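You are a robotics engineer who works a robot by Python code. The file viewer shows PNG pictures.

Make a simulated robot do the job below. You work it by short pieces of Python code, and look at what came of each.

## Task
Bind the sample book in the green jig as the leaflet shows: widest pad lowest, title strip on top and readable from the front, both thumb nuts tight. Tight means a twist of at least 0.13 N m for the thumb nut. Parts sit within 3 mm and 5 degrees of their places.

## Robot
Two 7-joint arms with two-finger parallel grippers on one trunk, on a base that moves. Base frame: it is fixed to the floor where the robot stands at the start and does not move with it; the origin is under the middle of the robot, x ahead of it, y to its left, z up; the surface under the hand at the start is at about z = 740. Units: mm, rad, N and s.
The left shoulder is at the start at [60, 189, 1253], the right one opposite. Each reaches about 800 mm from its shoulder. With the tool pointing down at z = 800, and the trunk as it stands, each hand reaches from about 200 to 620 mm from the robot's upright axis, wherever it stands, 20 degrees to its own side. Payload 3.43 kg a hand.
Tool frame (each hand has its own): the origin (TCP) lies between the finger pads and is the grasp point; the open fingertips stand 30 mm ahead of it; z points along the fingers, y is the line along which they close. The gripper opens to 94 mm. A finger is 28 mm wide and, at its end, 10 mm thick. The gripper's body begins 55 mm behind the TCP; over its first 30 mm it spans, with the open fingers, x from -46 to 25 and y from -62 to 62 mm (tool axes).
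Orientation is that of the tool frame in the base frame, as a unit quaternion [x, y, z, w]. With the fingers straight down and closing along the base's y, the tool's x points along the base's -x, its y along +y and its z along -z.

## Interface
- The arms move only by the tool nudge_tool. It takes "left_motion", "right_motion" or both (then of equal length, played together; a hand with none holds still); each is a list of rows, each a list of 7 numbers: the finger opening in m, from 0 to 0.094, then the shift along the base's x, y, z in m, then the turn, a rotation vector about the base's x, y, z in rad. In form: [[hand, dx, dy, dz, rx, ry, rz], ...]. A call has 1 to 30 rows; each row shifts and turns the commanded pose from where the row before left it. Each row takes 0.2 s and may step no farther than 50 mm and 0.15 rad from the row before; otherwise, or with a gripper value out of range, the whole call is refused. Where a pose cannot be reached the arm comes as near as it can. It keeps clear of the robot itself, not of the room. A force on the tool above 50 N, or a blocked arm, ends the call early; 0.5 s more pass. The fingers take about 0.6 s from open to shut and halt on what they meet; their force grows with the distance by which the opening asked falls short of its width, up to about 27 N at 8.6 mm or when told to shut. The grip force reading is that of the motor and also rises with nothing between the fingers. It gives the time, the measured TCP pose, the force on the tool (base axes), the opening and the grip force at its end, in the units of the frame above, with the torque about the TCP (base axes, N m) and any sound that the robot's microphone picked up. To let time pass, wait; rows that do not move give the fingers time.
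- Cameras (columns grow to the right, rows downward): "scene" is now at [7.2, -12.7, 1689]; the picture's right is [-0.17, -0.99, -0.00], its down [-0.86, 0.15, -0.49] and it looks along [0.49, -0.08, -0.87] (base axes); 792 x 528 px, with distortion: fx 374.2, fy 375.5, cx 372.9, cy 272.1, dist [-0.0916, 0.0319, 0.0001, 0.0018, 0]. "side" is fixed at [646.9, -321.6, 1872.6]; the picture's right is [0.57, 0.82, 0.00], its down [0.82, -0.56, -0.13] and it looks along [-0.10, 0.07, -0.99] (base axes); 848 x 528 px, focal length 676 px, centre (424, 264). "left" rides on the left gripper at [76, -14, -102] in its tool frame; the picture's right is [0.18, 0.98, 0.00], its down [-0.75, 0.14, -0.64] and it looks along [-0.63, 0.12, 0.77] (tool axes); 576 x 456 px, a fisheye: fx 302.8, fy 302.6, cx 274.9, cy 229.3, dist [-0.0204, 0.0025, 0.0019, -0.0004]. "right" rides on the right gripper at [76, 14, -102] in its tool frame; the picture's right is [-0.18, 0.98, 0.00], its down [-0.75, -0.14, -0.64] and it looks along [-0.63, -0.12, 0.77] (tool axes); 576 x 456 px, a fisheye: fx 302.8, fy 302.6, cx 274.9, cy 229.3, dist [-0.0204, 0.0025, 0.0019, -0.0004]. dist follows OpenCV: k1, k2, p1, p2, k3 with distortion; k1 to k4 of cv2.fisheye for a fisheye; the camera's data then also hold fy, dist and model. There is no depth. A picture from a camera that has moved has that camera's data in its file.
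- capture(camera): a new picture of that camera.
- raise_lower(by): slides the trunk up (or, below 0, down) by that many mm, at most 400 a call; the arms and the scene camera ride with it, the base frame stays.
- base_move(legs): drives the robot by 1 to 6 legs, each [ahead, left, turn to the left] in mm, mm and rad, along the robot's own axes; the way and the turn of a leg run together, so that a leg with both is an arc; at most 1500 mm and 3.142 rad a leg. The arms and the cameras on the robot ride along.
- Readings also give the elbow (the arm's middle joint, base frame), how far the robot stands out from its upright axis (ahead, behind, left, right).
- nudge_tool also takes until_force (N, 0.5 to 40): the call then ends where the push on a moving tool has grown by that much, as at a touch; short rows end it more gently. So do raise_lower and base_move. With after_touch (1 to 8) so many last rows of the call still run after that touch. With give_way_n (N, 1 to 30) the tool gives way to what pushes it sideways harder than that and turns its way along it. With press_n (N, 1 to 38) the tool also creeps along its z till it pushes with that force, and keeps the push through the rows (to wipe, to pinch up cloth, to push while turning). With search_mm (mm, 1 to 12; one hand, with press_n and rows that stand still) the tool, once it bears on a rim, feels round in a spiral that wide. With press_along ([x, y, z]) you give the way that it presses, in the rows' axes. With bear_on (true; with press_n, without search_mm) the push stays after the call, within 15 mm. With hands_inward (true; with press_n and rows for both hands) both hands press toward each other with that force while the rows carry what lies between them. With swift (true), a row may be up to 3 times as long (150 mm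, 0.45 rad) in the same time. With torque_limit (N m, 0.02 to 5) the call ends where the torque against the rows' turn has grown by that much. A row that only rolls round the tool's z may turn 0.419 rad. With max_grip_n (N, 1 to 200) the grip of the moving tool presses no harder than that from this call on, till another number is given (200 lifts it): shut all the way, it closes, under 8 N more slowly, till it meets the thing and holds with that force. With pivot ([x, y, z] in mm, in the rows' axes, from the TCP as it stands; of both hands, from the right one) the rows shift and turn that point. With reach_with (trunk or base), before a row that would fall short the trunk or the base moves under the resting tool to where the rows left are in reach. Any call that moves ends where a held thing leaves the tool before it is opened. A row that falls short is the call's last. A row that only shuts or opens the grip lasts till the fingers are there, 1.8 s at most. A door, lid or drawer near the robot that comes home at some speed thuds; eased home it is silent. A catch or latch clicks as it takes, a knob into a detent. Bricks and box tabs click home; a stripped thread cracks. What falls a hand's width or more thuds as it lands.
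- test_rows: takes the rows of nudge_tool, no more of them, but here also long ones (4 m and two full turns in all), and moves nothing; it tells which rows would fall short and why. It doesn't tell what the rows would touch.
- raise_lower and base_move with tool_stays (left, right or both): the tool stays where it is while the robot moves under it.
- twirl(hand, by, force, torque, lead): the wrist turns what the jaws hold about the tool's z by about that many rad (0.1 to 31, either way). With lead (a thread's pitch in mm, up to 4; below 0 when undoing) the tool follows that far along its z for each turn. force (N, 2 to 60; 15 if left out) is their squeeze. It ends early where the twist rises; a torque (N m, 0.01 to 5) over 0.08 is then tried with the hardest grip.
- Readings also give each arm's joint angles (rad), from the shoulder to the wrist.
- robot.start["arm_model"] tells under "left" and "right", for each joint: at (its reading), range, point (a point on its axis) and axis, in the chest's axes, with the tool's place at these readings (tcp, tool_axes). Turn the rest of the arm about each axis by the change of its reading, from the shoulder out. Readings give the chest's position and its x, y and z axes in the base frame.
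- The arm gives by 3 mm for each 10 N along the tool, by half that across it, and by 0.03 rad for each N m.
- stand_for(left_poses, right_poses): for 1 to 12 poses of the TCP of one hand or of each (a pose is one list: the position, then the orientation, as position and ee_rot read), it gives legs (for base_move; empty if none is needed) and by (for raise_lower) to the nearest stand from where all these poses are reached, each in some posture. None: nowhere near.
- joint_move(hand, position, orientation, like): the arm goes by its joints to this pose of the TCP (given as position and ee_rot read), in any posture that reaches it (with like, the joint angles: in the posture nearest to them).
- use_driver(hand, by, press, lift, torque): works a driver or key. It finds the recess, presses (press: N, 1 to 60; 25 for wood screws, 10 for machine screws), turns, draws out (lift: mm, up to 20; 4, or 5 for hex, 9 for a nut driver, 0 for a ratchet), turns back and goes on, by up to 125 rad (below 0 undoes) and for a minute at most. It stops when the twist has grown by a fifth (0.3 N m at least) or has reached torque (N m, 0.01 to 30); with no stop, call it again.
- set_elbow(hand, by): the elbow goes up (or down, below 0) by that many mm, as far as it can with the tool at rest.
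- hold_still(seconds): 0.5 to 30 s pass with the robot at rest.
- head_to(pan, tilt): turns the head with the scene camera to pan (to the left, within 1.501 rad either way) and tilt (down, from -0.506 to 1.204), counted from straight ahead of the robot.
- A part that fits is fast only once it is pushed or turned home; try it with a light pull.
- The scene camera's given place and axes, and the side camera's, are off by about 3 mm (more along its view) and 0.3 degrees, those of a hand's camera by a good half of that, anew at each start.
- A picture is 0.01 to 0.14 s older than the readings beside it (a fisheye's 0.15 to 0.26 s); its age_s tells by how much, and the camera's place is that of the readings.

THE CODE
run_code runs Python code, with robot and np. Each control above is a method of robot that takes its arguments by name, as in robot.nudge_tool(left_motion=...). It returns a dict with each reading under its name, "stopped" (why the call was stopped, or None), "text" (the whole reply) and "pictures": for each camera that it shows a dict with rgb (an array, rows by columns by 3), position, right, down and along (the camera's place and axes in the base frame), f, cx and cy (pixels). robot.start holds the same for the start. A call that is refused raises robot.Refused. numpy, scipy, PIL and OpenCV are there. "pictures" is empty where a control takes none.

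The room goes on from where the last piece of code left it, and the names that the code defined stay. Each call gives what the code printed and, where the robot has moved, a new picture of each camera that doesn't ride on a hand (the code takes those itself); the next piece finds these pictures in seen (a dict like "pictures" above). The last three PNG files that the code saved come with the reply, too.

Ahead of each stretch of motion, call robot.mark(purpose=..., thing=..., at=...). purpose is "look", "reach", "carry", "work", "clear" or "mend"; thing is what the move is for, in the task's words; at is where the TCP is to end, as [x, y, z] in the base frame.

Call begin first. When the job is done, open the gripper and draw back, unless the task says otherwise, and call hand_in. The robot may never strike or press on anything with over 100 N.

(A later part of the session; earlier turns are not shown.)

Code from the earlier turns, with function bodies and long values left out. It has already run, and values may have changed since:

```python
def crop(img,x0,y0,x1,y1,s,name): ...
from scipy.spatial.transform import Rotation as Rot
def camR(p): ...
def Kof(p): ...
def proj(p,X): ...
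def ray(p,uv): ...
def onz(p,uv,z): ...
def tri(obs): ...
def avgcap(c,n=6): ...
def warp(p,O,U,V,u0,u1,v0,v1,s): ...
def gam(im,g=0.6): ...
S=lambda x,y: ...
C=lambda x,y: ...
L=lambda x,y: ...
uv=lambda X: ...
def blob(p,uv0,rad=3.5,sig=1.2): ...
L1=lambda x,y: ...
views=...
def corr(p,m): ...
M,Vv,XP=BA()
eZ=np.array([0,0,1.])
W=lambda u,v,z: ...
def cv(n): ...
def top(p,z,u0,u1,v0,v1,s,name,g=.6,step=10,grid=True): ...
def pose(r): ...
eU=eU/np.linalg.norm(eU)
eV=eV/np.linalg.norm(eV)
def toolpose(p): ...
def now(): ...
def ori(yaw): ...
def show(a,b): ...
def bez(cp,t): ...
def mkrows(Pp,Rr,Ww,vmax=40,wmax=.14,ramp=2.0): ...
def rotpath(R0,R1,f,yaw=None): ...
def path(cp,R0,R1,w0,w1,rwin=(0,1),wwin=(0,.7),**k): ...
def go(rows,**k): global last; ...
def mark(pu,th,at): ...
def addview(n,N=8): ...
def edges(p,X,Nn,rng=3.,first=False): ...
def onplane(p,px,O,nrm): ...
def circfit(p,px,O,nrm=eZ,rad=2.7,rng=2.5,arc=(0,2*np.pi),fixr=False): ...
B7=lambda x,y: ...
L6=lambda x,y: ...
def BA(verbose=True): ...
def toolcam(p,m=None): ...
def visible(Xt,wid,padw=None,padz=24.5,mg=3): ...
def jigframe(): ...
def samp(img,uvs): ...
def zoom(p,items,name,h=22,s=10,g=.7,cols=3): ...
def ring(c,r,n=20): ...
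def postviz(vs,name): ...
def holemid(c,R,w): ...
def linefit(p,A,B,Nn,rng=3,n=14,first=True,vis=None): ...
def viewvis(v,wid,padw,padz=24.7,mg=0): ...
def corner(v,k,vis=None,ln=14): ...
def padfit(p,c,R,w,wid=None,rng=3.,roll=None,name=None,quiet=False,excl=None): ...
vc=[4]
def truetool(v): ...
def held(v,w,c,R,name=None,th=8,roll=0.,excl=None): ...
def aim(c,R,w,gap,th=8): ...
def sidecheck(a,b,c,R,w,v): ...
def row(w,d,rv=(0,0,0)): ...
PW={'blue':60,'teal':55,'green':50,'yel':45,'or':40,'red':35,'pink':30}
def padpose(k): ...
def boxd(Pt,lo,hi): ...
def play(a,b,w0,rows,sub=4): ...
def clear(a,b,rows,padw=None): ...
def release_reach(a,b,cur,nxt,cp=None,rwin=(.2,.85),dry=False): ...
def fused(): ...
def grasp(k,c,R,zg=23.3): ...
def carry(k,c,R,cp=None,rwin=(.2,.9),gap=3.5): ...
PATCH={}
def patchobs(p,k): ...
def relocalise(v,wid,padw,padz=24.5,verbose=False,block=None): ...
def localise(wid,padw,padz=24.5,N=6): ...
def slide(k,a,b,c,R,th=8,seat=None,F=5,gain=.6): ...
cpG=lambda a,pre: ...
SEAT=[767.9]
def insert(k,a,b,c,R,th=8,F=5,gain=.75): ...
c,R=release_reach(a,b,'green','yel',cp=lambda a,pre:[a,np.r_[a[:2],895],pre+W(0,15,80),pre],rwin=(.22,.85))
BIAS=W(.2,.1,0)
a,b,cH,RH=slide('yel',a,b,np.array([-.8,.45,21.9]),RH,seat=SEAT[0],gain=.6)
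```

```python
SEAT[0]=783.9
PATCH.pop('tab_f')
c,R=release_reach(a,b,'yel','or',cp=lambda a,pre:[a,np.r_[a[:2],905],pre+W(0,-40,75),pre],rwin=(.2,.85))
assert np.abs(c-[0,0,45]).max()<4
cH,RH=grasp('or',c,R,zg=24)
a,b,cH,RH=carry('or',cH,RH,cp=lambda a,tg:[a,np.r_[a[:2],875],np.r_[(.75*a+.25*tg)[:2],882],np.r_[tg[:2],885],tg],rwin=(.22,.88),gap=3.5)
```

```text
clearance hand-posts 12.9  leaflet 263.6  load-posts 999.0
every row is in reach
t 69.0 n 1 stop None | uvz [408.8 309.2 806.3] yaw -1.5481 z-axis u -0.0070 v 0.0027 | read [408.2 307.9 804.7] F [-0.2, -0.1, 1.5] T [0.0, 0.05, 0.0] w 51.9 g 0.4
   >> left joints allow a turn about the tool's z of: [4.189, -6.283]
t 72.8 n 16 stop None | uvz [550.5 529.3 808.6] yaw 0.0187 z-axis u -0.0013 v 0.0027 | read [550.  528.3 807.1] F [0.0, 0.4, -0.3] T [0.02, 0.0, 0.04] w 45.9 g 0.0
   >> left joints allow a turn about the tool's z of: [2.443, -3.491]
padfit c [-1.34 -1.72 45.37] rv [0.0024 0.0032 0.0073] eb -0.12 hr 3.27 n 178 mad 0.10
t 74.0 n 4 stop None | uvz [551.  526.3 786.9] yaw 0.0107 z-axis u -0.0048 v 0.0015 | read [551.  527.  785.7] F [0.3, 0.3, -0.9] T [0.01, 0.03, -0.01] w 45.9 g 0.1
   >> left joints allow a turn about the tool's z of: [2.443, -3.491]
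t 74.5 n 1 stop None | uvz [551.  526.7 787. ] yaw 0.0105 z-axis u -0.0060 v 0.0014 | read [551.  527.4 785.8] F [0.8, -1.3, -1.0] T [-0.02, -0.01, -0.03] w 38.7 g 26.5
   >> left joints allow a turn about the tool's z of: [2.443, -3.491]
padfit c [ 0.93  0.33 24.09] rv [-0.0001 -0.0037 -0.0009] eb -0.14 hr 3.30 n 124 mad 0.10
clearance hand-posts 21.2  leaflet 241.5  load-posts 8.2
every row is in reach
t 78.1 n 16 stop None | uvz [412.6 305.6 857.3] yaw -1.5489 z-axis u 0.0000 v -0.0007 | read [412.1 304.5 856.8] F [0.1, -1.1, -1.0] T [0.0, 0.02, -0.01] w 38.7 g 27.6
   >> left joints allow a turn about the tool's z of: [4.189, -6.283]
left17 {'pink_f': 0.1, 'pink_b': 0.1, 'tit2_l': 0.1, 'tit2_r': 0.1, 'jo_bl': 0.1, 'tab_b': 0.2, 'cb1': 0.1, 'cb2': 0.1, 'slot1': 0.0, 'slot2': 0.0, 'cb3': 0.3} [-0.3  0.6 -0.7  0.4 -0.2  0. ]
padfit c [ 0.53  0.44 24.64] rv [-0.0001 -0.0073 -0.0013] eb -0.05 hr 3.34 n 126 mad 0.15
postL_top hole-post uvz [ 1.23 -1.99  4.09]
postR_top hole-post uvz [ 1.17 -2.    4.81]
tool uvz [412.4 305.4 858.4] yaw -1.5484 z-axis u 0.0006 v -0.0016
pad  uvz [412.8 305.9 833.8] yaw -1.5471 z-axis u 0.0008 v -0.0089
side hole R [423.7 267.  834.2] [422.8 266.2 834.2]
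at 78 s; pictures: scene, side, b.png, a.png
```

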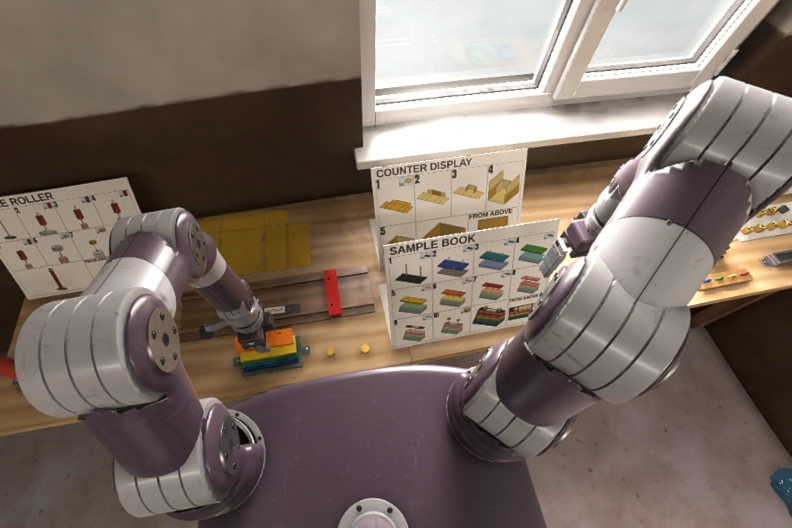

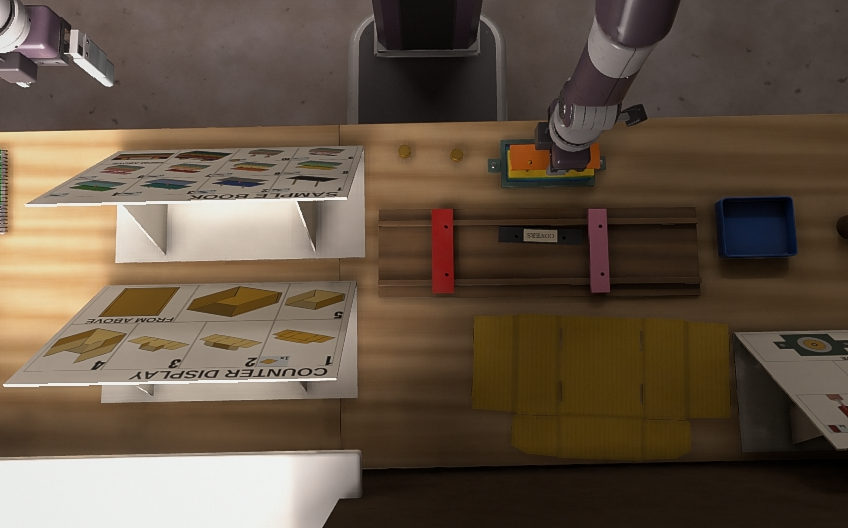

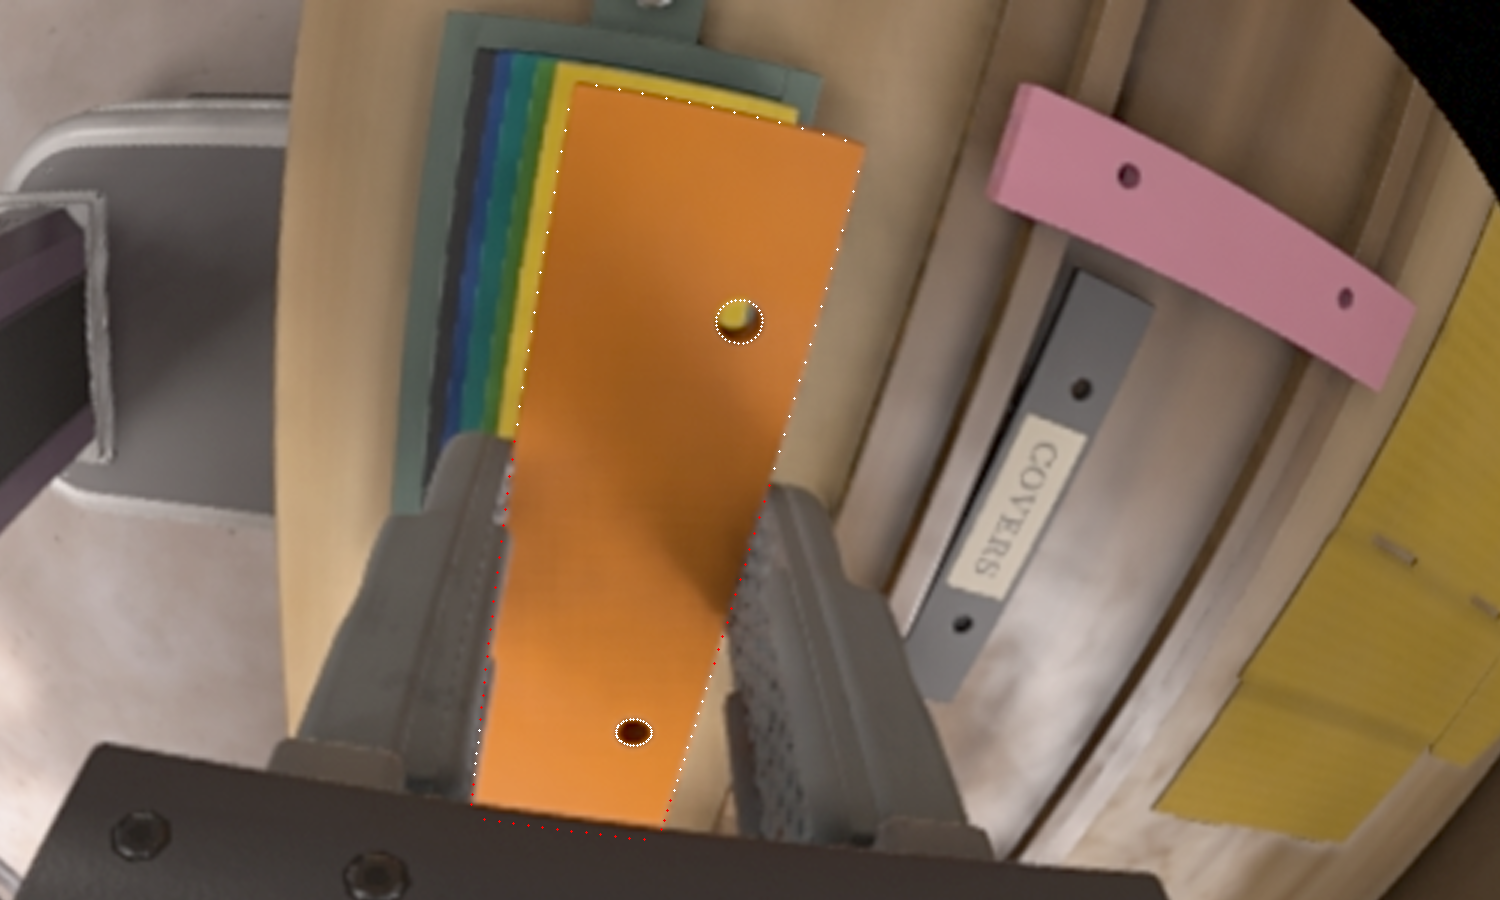

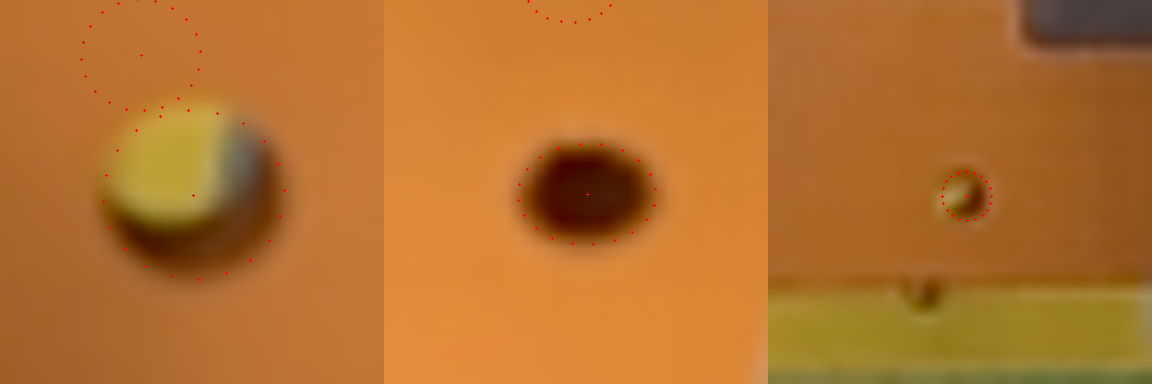

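```python
cK=np.array([.8,.4,24.3])
a,b,cH,RH=insert('or',a,b,cK,Rot.from_rotvec([0,-.003,-.001]),gain=.65)
```

```text
t 79.5 n 17 stop stopped in row 4 (left hand): the force on the tool changed by as much as was asked; the commanded pose now lies on the row's line, as far along as the tool got | uvz [413.  305.4 853.7] yaw -1.5461 z-axis u -0.0002 v -0.0005 | read [412.9 304.7 853.1] F [0.7, -0.9, 0.0] T [0.0, 0.01, -0.02] w 38.7 g 26.7
   >> left joints allow a turn about the tool's z of: [4.189, -6.283]
   >> stopped in row 4 (left hand): the force on the tool changed by as much as was asked; the commanded pose now lies on the row's line, as far along as the tool got
left18 {'pink_f': 0.1, 'pink_b': 0.1, 'tit2_l': 0.1, 'tit2_r': 0.0, 'tab_b': 0.1, 'cb1': 0.2, 'cb2': 0.1, 'slot1': 0.1, 'cb3': 0.2} [-0.8 -0.2 -0.4  0.3  0.5 -0.7]
padfit c [ 0.33  0.81 25.69] rv [-0.      0.0229 -0.0089] eb -0.10 hr 3.27 n 67 mad 0.15
postL_top hole-post uvz [ 0.78 -1.72 -0.14]
postR_top hole-post uvz [ 1.29 -1.69 -1.89]
tool uvz [411.9 305.6 854. ] yaw -1.5490 z-axis u 0.0006 v -0.0010
pad  uvz [412.7 305.9 828.3] yaw -1.5401 z-axis u -0.0000 v 0.0219
top expected 791.9
at 79 s; pictures: scene, side, b.png
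```

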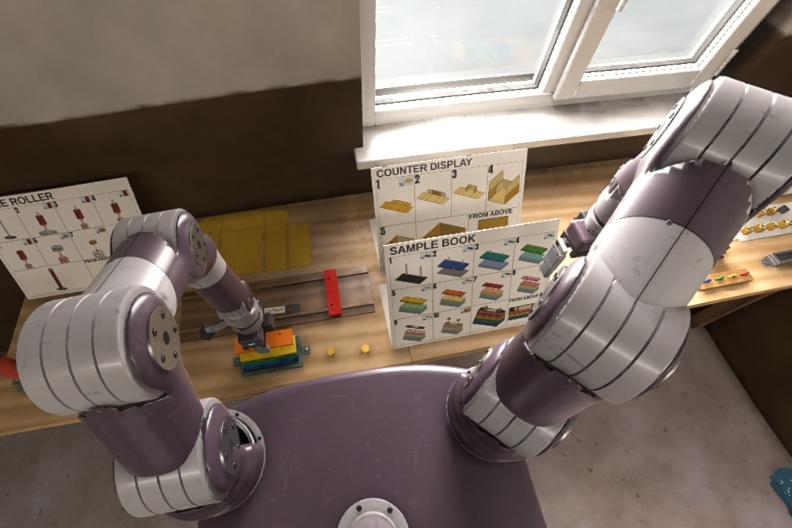

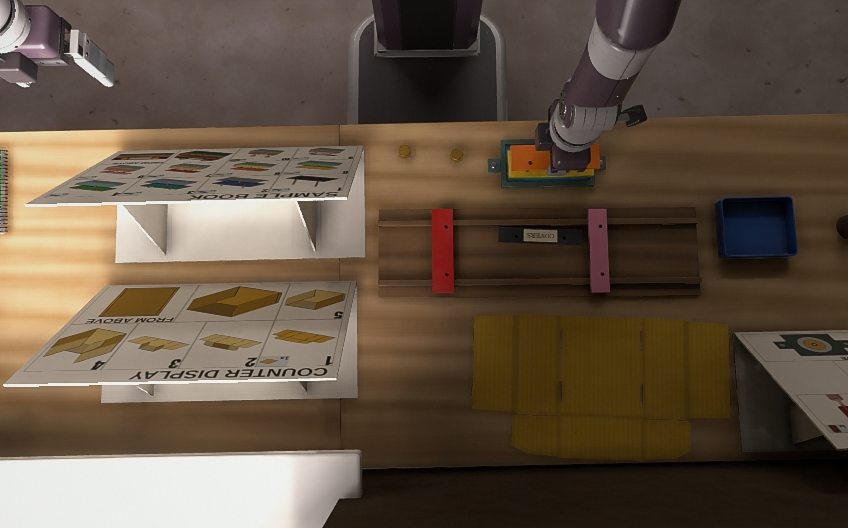

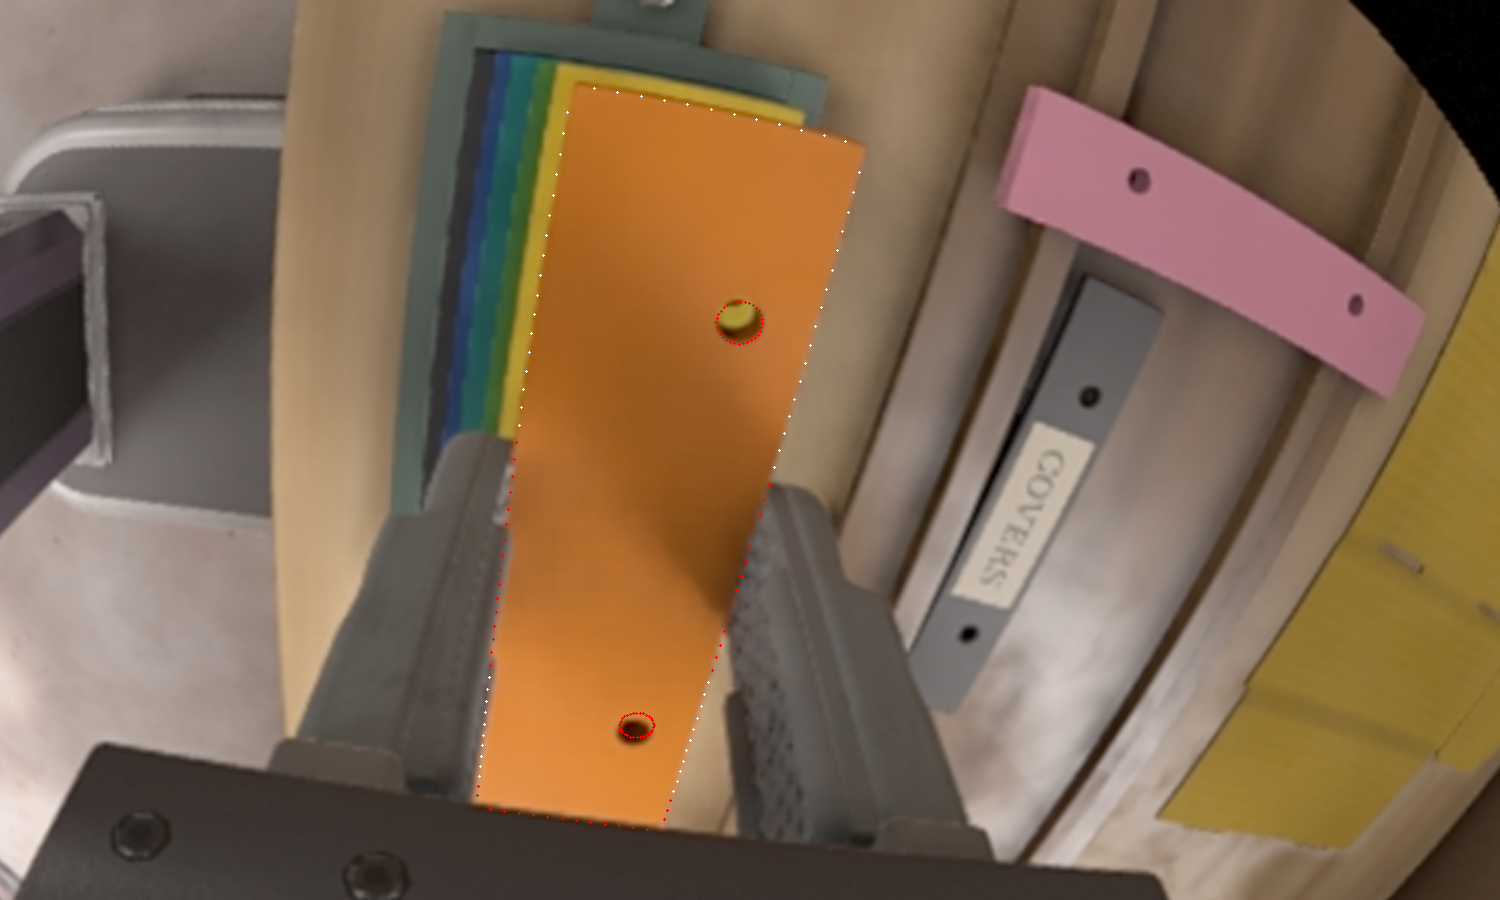

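```python
a,b,cH,RH=held('left18',40,cK,Rot.identity())
r=go([row(0,W(-.25,.9,.6)),row(0,W(-.25,.9,-.3))])
v=localise(39,40,24.3); a,b,cH,RH=held(v,40,cK,Rot.identity()); sidecheck(a,b,cH,RH,40,v)
```

```text
padfit c [ 0.51  0.48 24.66] rv [-0.0001 -0.0069 -0.0012] eb -0.07 hr 3.33 n 126 mad 0.16
postL_top hole-post uvz [ 0.77 -1.83 -0.3 ]
postR_top hole-post uvz [ 0.65 -1.83  0.34]
tool uvz [411.9 305.6 854. ] yaw -1.5490 z-axis u 0.0006 v -0.0010
pad  uvz [412.4 306.1 829.4] yaw -1.5478 z-axis u 0.0008 v -0.0079
t 80.2 n 2 stop None | uvz [411.  309.  853.7] yaw -1.5479 z-axis u 0.0003 v -0.0002 | read [411.6 308.  854.5] F [0.0, 0.4, -0.2] T [-0.02, 0.01, 0.0] w 38.7 g 27.0
   >> left joints allow a turn about the tool's z of: [4.189, -6.283]
left19 {'pink_f': 0.1, 'pink_b': 0.2, 'tit2_l': 0.1, 'tit2_r': 0.1, 'jo_bl': 0.1, 'tab_b': 0.4, 'cb1': 0.1, 'cb2': 0.1, 'slot1': 0.1, 'cb3': 0.2} [-0.1  0.6  0.6  1.1  0.2 -0.4]
padfit c [ 0.53  0.45 24.63] rv [-0.     -0.0067 -0.0014] eb -0.05 hr 3.33 n 126 mad 0.11
postL_top hole-post uvz [ 0.05  0.29 -0.47]
postR_top hole-post uvz [-0.09  0.28  0.31]
tool uvz [411.1 307.8 853.9] yaw -1.5494 z-axis u 0.0015 v -0.0029
pad  uvz [411.6 308.2 829.3] yaw -1.5480 z-axis u 0.0017 v -0.0096
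side hole R [422.1 268.2 829.6] [421.5 268.5 829.6]
at 80 s; pictures: scene, side, a.png
```

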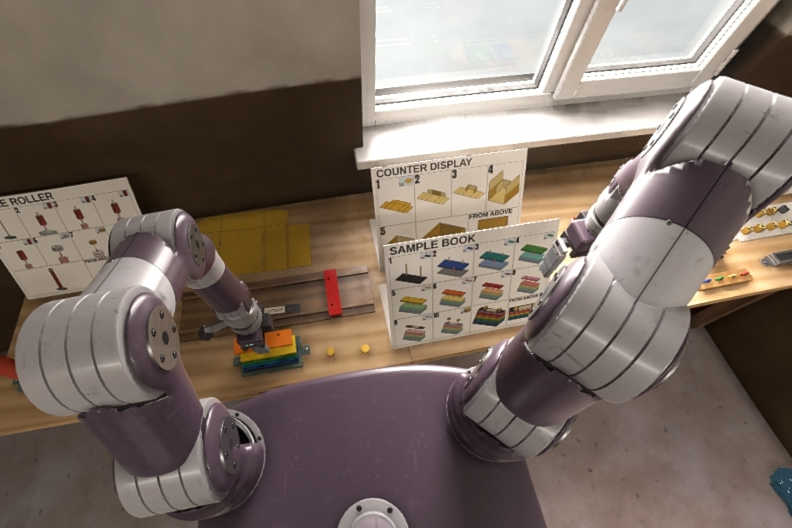

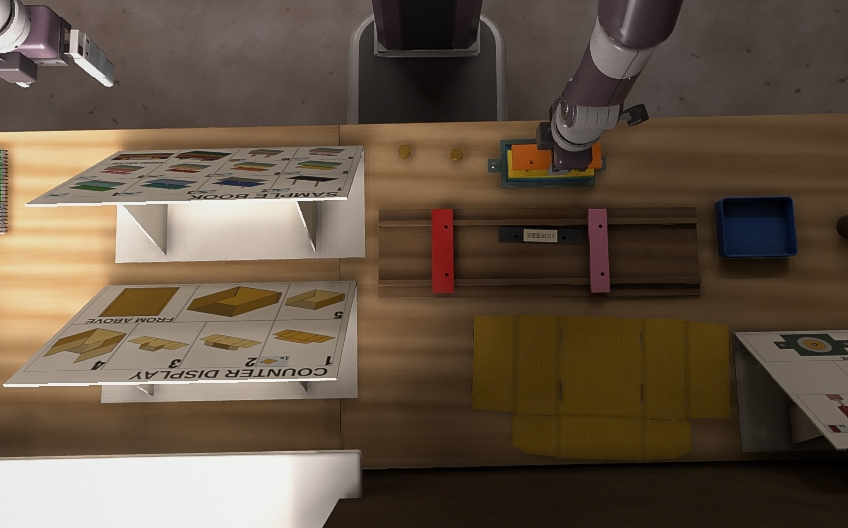

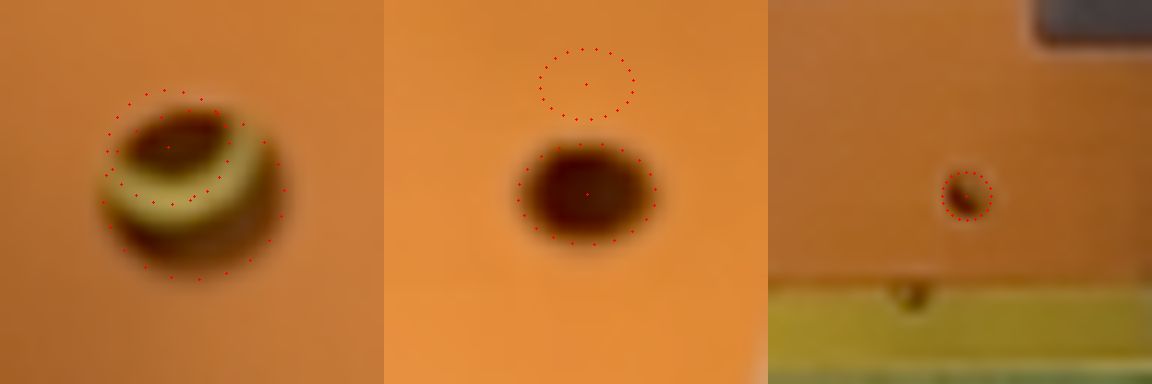

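```python
def down(k,a,b,c,R,th=8,F=5,gain=.5):
    w=PW[k]; tg,Rt=aim(c,R,w,0,th); d=(tg+BIAS-a)*[gain,gain,0]; seat=SEAT[0]
    n0=max(2,int(round((a[2]-tg[2]+3)/1.3)))
    rows=[row(0,d-1.3*eZ)]+[row(0,-1.3*eZ)]*(n0-1)
    rem=a[2]-1.3*n0-(seat+th+c[2])-2.5
    for i in range(4):
        if rem>2.5: rows.append(row(0,-2.5*eZ)); rem-=2.5
    if rem>0: n=int(np.ceil(rem/5)); rows+=[row(0,-rem/n*eZ)]*n
    rows+=[row(0,-1.2*eZ)]*4
    r=go(rows,until_force=F)
    vc[0]+=1; v=f'left{vc[0]}'; addview(v,5); relocalise(v,w-1,w,c[2],block=['jo_fl','jo_bl','tab_b'])
    a,b=truetool(v); print('tool',show(a,b),'top',(a+b.apply(c))[2].round(1),'expected',seat+th)
    for s_,kk in((1,'postL_top'),(-1,'postR_top')):
        h=a+b.apply(c+R.apply([40*s_,w/2-11,th])); print(kk,'hole-post uvz',np.round([(h-XP[kk])@e for e in(eU,eV,eZ)],2))
    crop(gam(views[v][1]['rgb'],.7),66,0,566,300,3,'b.png')
    return a,b
BIAS=W(.2,.3,0)
cH,RH=cK,Rot.from_rotvec([0,-.003,-.001])
a,b=down('or',a,b,cH,RH)
```

```text
t 84.0 n 15 stop stopped in row 15 (left hand): the force on the tool changed by as much as was asked; the commanded pose now lies on the row's line, as far along as the tool got | uvz [411.9 308.4 817.1] yaw -1.5476 z-axis u 0.0011 v -0.0007 | read [412.  307.7 814.8] F [0.6, 0.0, -0.4] T [0.0, -0.03, -0.02] w 38.7 g 27.2
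   >> left joints allow a turn about the tool's z of: [4.189, -6.283]
   >> stopped in row 15 (left hand): the force on the tool changed by as much as was asked; the commanded pose now lies on the row's line, as far along as the tool got
left20 {'pink_f': 0.1, 'pink_b': 0.1, 'tit2_l': 0.1, 'tit2_r': 0.1, 'cb2': 0.2, 'slot1': 0.1, 'cb3': 0.1} [-0.6  0.1  1.  -0.4 -0.2 -0.2]
tool uvz [411.4 307.6 816.1] yaw -1.5479 z-axis u 0.0018 v 0.0004 top 791.8 expected 791.9
postL_top hole-post uvz [  0.24   0.48 -37.6 ]
postR_top hole-post uvz [  0.19   0.48 -37.38]
at 84 s; pictures: scene, side, b.png
```

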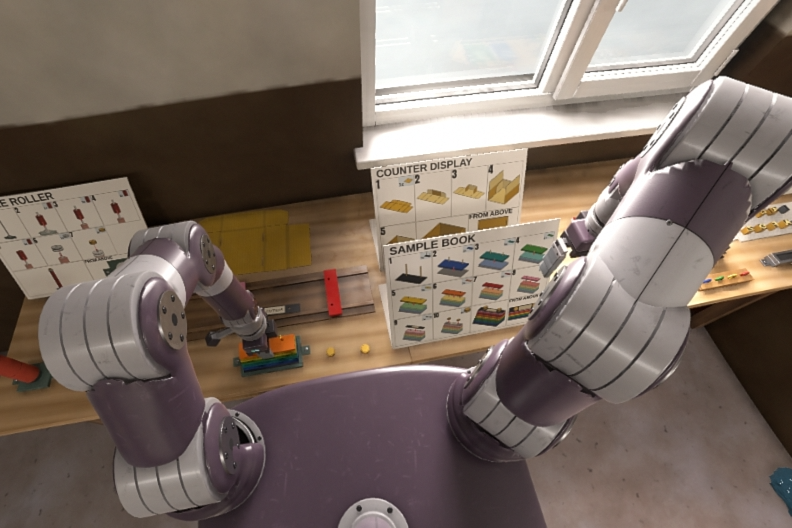

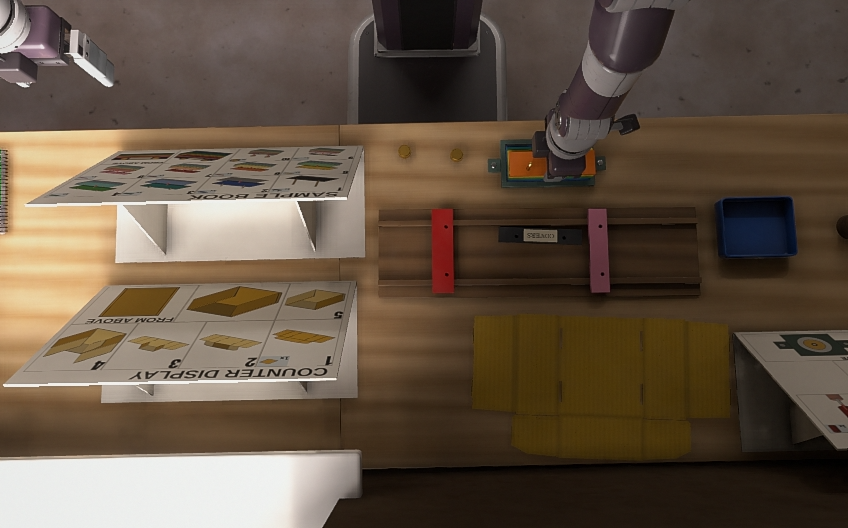

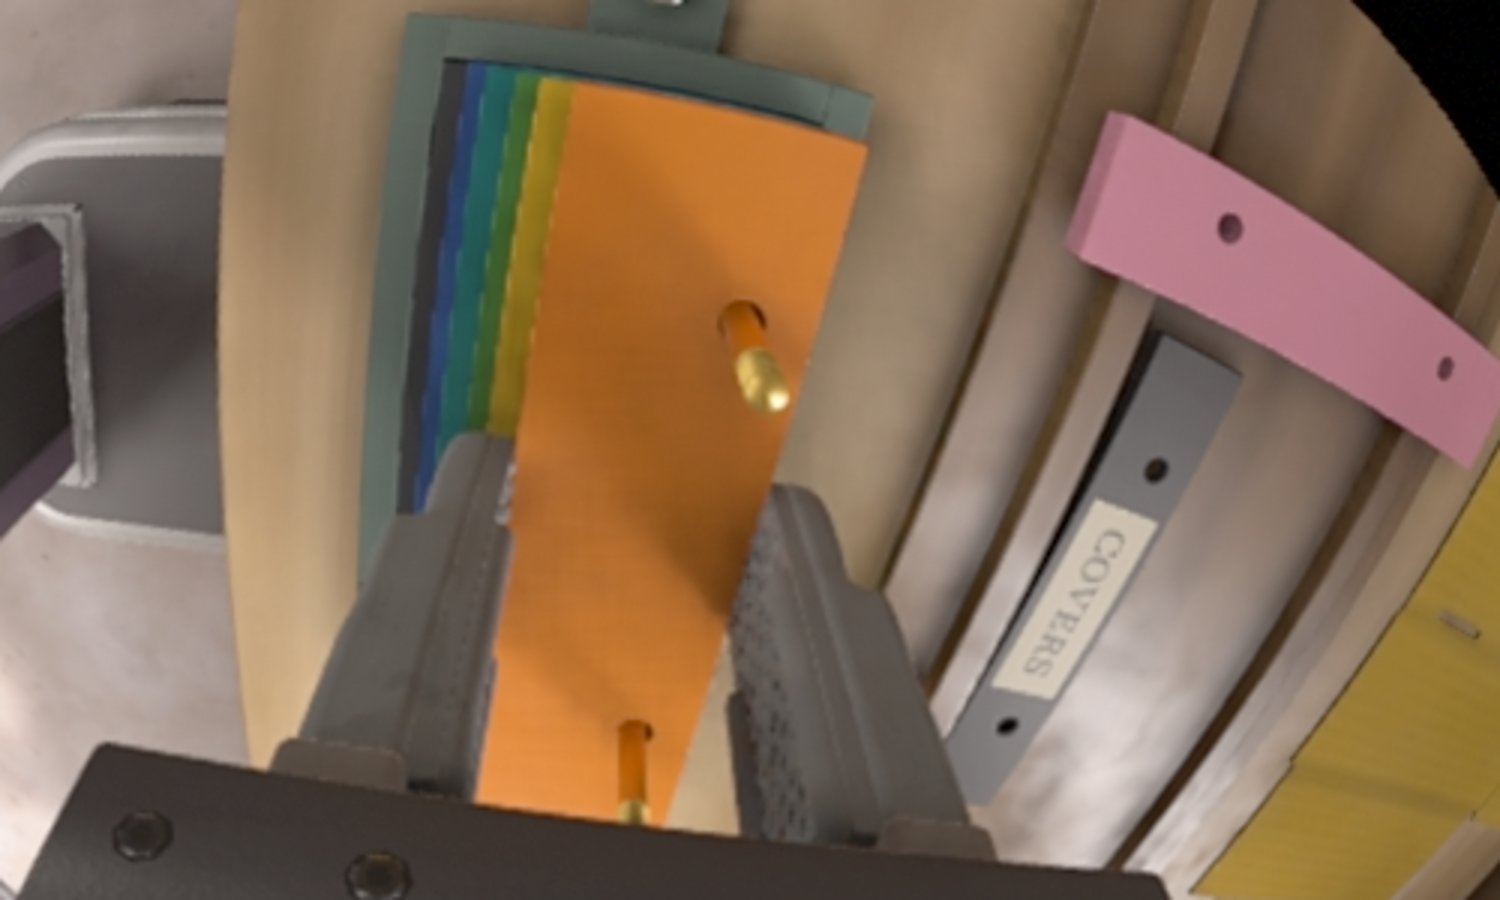

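```python
SEAT[0]=791.9
def near(k,a,b,c,R,th=8,gain=.8,gap=1.5,excl=None):
    w=PW[k]; tg,Rt=aim(c,R,w,gap,th); d=(tg+BIAS-a)*[gain,gain,1]; d[2]=min(d[2],-.3); rv=(Rt*b.inv()).as_rotvec()*[.3,.3,.5]
    r=go([row(0,d*[.6,.6,.4],rv*.6),row(0,d*[.4,.4,.6],rv*.4)])
    v=localise(w-1,w,c[2]); a,b,c,R=held(v,w,c,R,th=th,excl=excl); sidecheck(a,b,c,R,w,v)
    return a,b,c,R
c,R=release_reach(a,b,'or','red',cp=lambda a,pre:[a,np.r_[a[:2],905],pre+W(0,35,70),pre],rwin=(.2,.8))
assert np.abs(c-[0,0,45]).max()<4
cK,RK=grasp('red',c,R,zg=23.8)
a,b,cH,RH=carry('red',cK,RK,cp=lambda a,tg:[a,np.r_[a[:2],872],np.r_[(.72*a+.28*tg)[:2],882],np.r_[tg[:2],887],tg],rwin=(.2,.88),gap=4)
a,b,cH,RH=near('red',a,b,cH,RH)
```

```text
clearance hand-posts 12.3  leaflet 88.9  load-posts 999.0
every row is in reach
t 84.7 n 1 stop None | uvz [411.7 308.1 816.5] yaw -1.5477 z-axis u 0.0001 v -0.0002 | read [411.9 306.6 815.6] F [-0.5, 0.8, -1.4] T [0.02, 0.01, 0.02] w 47.0 g 0.1
   >> left joints allow a turn about the tool's z of: [4.189, -6.283]
t 88.3 n 16 stop None | uvz [552.2 129.5 807.1] yaw 0.0080 z-axis u 0.0019 v 0.0025 | read [551.8 130.4 807. ] F [-1.1, 0.3, -0.2] T [0.01, -0.01, -0.02] w 40.9 g 0.1
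   >> left joints allow a turn about the tool's z of: [3.316, -2.618]
padfit c [ 0.62 -0.68 45.04] rv [ 0.0021 -0.0005  0.0015] eb -0.11 hr 3.29 n 178 mad 0.08
t 89.5 n 4 stop None | uvz [552.3 127.8 785.9] yaw 0.0062 z-axis u 0.0025 v 0.0019 | read [551.4 128.3 785.8] F [-0.6, 0.0, -0.6] T [0.02, 0.02, 0.0] w 40.9 g 0.1
   >> left joints allow a turn about the tool's z of: [3.316, -2.618]
t 90.0 n 1 stop None | uvz [551.8 127.4 786.8] yaw 0.0065 z-axis u 0.0020 v 0.0052 | read [551.3 127.6 785.7] F [-0.2, -0.6, 0.1] T [-0.01, 0.03, 0.03] w 33.9 g 26.4
   >> left joints allow a turn about the tool's z of: [3.316, -2.618]
padfit c [-0.8   0.29 23.65] rv [-0.     -0.0056  0.0005] eb 0.02 hr 3.33 n 121 mad 0.11
clearance hand-posts 20.3  leaflet 86.6  load-posts 8.5
every row is in reach
t 93.6 n 16 stop None | uvz [413.6 310.6 858.1] yaw -1.5474 z-axis u -0.0039 v 0.0025 | read [414.2 309.7 856.3] F [-0.2, 0.8, -1.3] T [-0.01, -0.02, -0.04] w 33.9 g 27.2
   >> left joints allow a turn about the tool's z of: [4.189, -4.538]
left21 {'pink_f': 0.1, 'pink_b': 0.0, 'tit2_l': 0.0, 'tit2_r': 0.2, 'jo_bl': 0.4, 'tab_b': 0.7, 'cb1': 0.2, 'cb2': 0.1, 'slot1': 0.1, 'slot2': 0.0, 'cb3': 0.2} [ 0.5  1.9 -0.5  0.6  0.5  0.4]
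padfit c [-1.07  0.49 23.94] rv [ 0.     -0.005  -0.0003] eb 0.03 hr 3.29 n 121 mad 0.14
postL_top hole-post uvz [0.6  0.21 6.61]
postR_top hole-post uvz [0.57 0.21 6.97]
tool uvz [414.4 309.2 860.1] yaw -1.5470 z-axis u -0.0054 v 0.0005
pad  uvz [414.8 308.2 836.2] yaw -1.5467 z-axis u -0.0053 v -0.0045
side hole R [422.2 269.3 836.3] [422.2 268.3 836.3]
t 94.2 n 2 stop None | uvz [415.3 310.6 851.7] yaw -1.5444 z-axis u -0.0048 v 0.0032 | read [414.1 309.9 851.9] F [0.7, -0.3, -0.2] T [-0.01, 0.03, 0.02] w 33.9 g 27.2
   >> left joints allow a turn about the tool's z of: [4.189, -4.538]
left22 {'pink_f': 0.0, 'pink_b': 0.1, 'tit2_l': 0.0, 'tit2_r': 0.1, 'jo_bl': 0.2, 'tab_b': 0.3, 'cb1': 0.2, 'cb2': 0.1, 'slot1': 0.1, 'slot2': 0.0, 'cb3': 0.3} [-1.2  1.3 -1.5  0.5  0.8 -0. ]
padfit c [-1.06  0.49 24.01] rv [-0.     -0.0076  0.0007] eb 0.05 hr 3.32 n 121 mad 0.12
postL_top hole-post uvz [-0.08  1.09  0.52]
postR_top hole-post uvz [-0.08  1.09  1.  ]
tool uvz [413.8 310.1 854.2] yaw -1.5457 z-axis u -0.0060 v 0.0016
pad  uvz [414.1 309.1 830.1] yaw -1.5463 z-axis u -0.0058 v -0.0060
side hole R [422.4 269.2 830.3] [421.6 269.2 830.3]
at 94 s; pictures: scene, side, b.png, a.png
```

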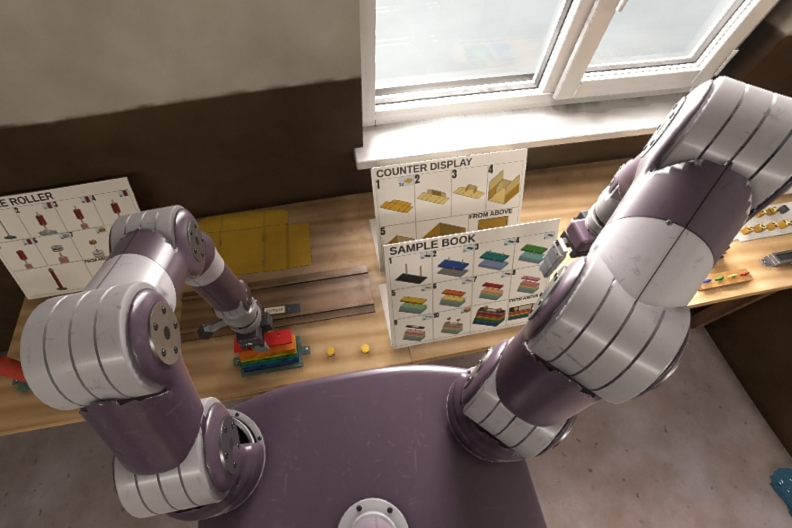

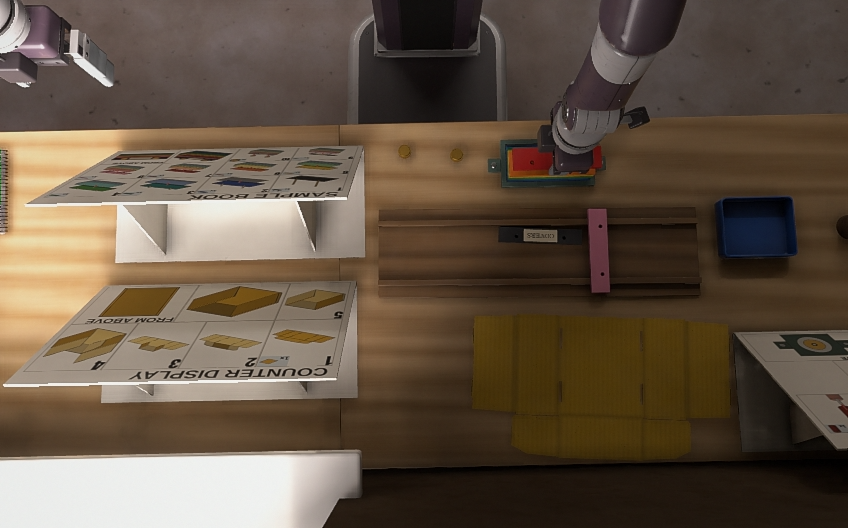

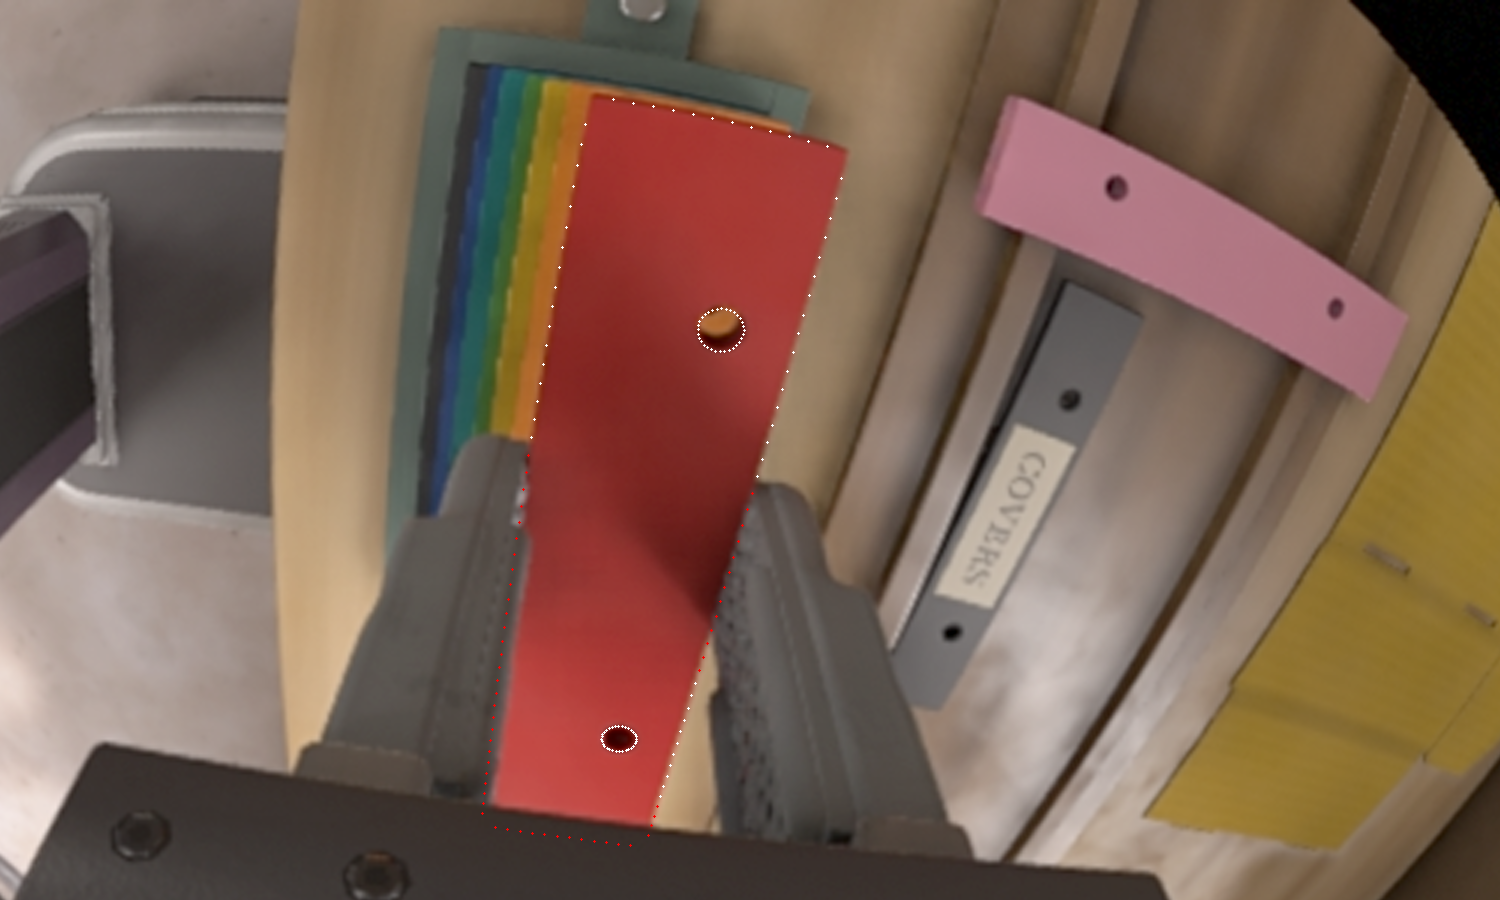

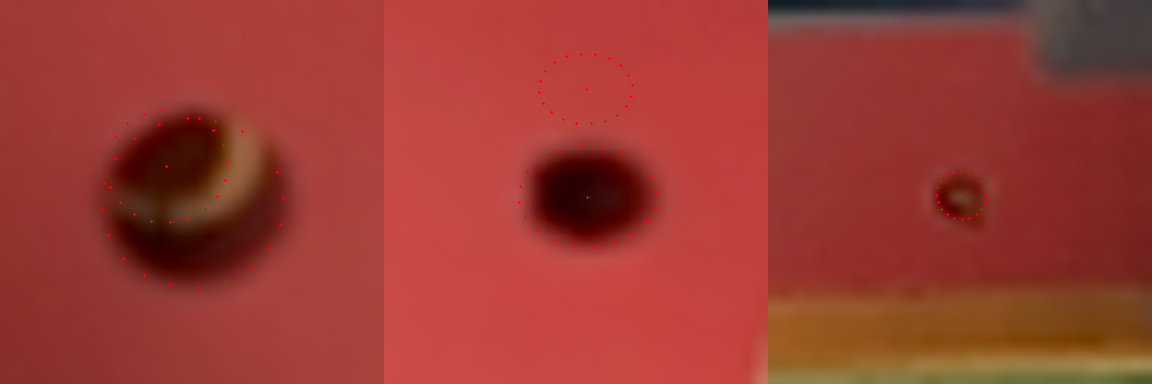

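```python
a,b=down('red',a,b,cH,RH,gain=.8)
```

```text
t 97.5 n 14 stop stopped in row 14 (left hand): the force on the tool changed by as much as was asked; the commanded pose now lies on the row's line, as far along as the tool got | uvz [416.1 307.6 823.8] yaw -1.5448 z-axis u -0.0036 v 0.0012 | read [415.2 308.3 822.4] F [0.1, -0.1, 1.1] T [-0.2, 0.05, -0.02] w 33.9 g 26.8
   >> left joints allow a turn about the tool's z of: [4.189, -4.538]
   >> stopped in row 14 (left hand): the force on the tool changed by as much as was asked; the commanded pose now lies on the row's line, as far along as the tool got
left23 {'pink_f': 0.0, 'pink_b': 0.1, 'tit2_l': 0.0, 'tit2_r': 0.0, 'cb2': 0.1, 'slot1': 0.1, 'cb3': 0.2} [-1.4 -1.1 -0.2 -0.1  0.2 -0.1]
tool uvz [414.1 308.4 823.1] yaw -1.5453 z-axis u -0.0039 v 0.0015 top 799.1 expected 799.9
postL_top hole-post uvz [  0.36  -0.53 -30.5 ]
postR_top hole-post uvz [  0.39  -0.53 -30.02]
at 97 s; pictures: scene, side, b.png
```

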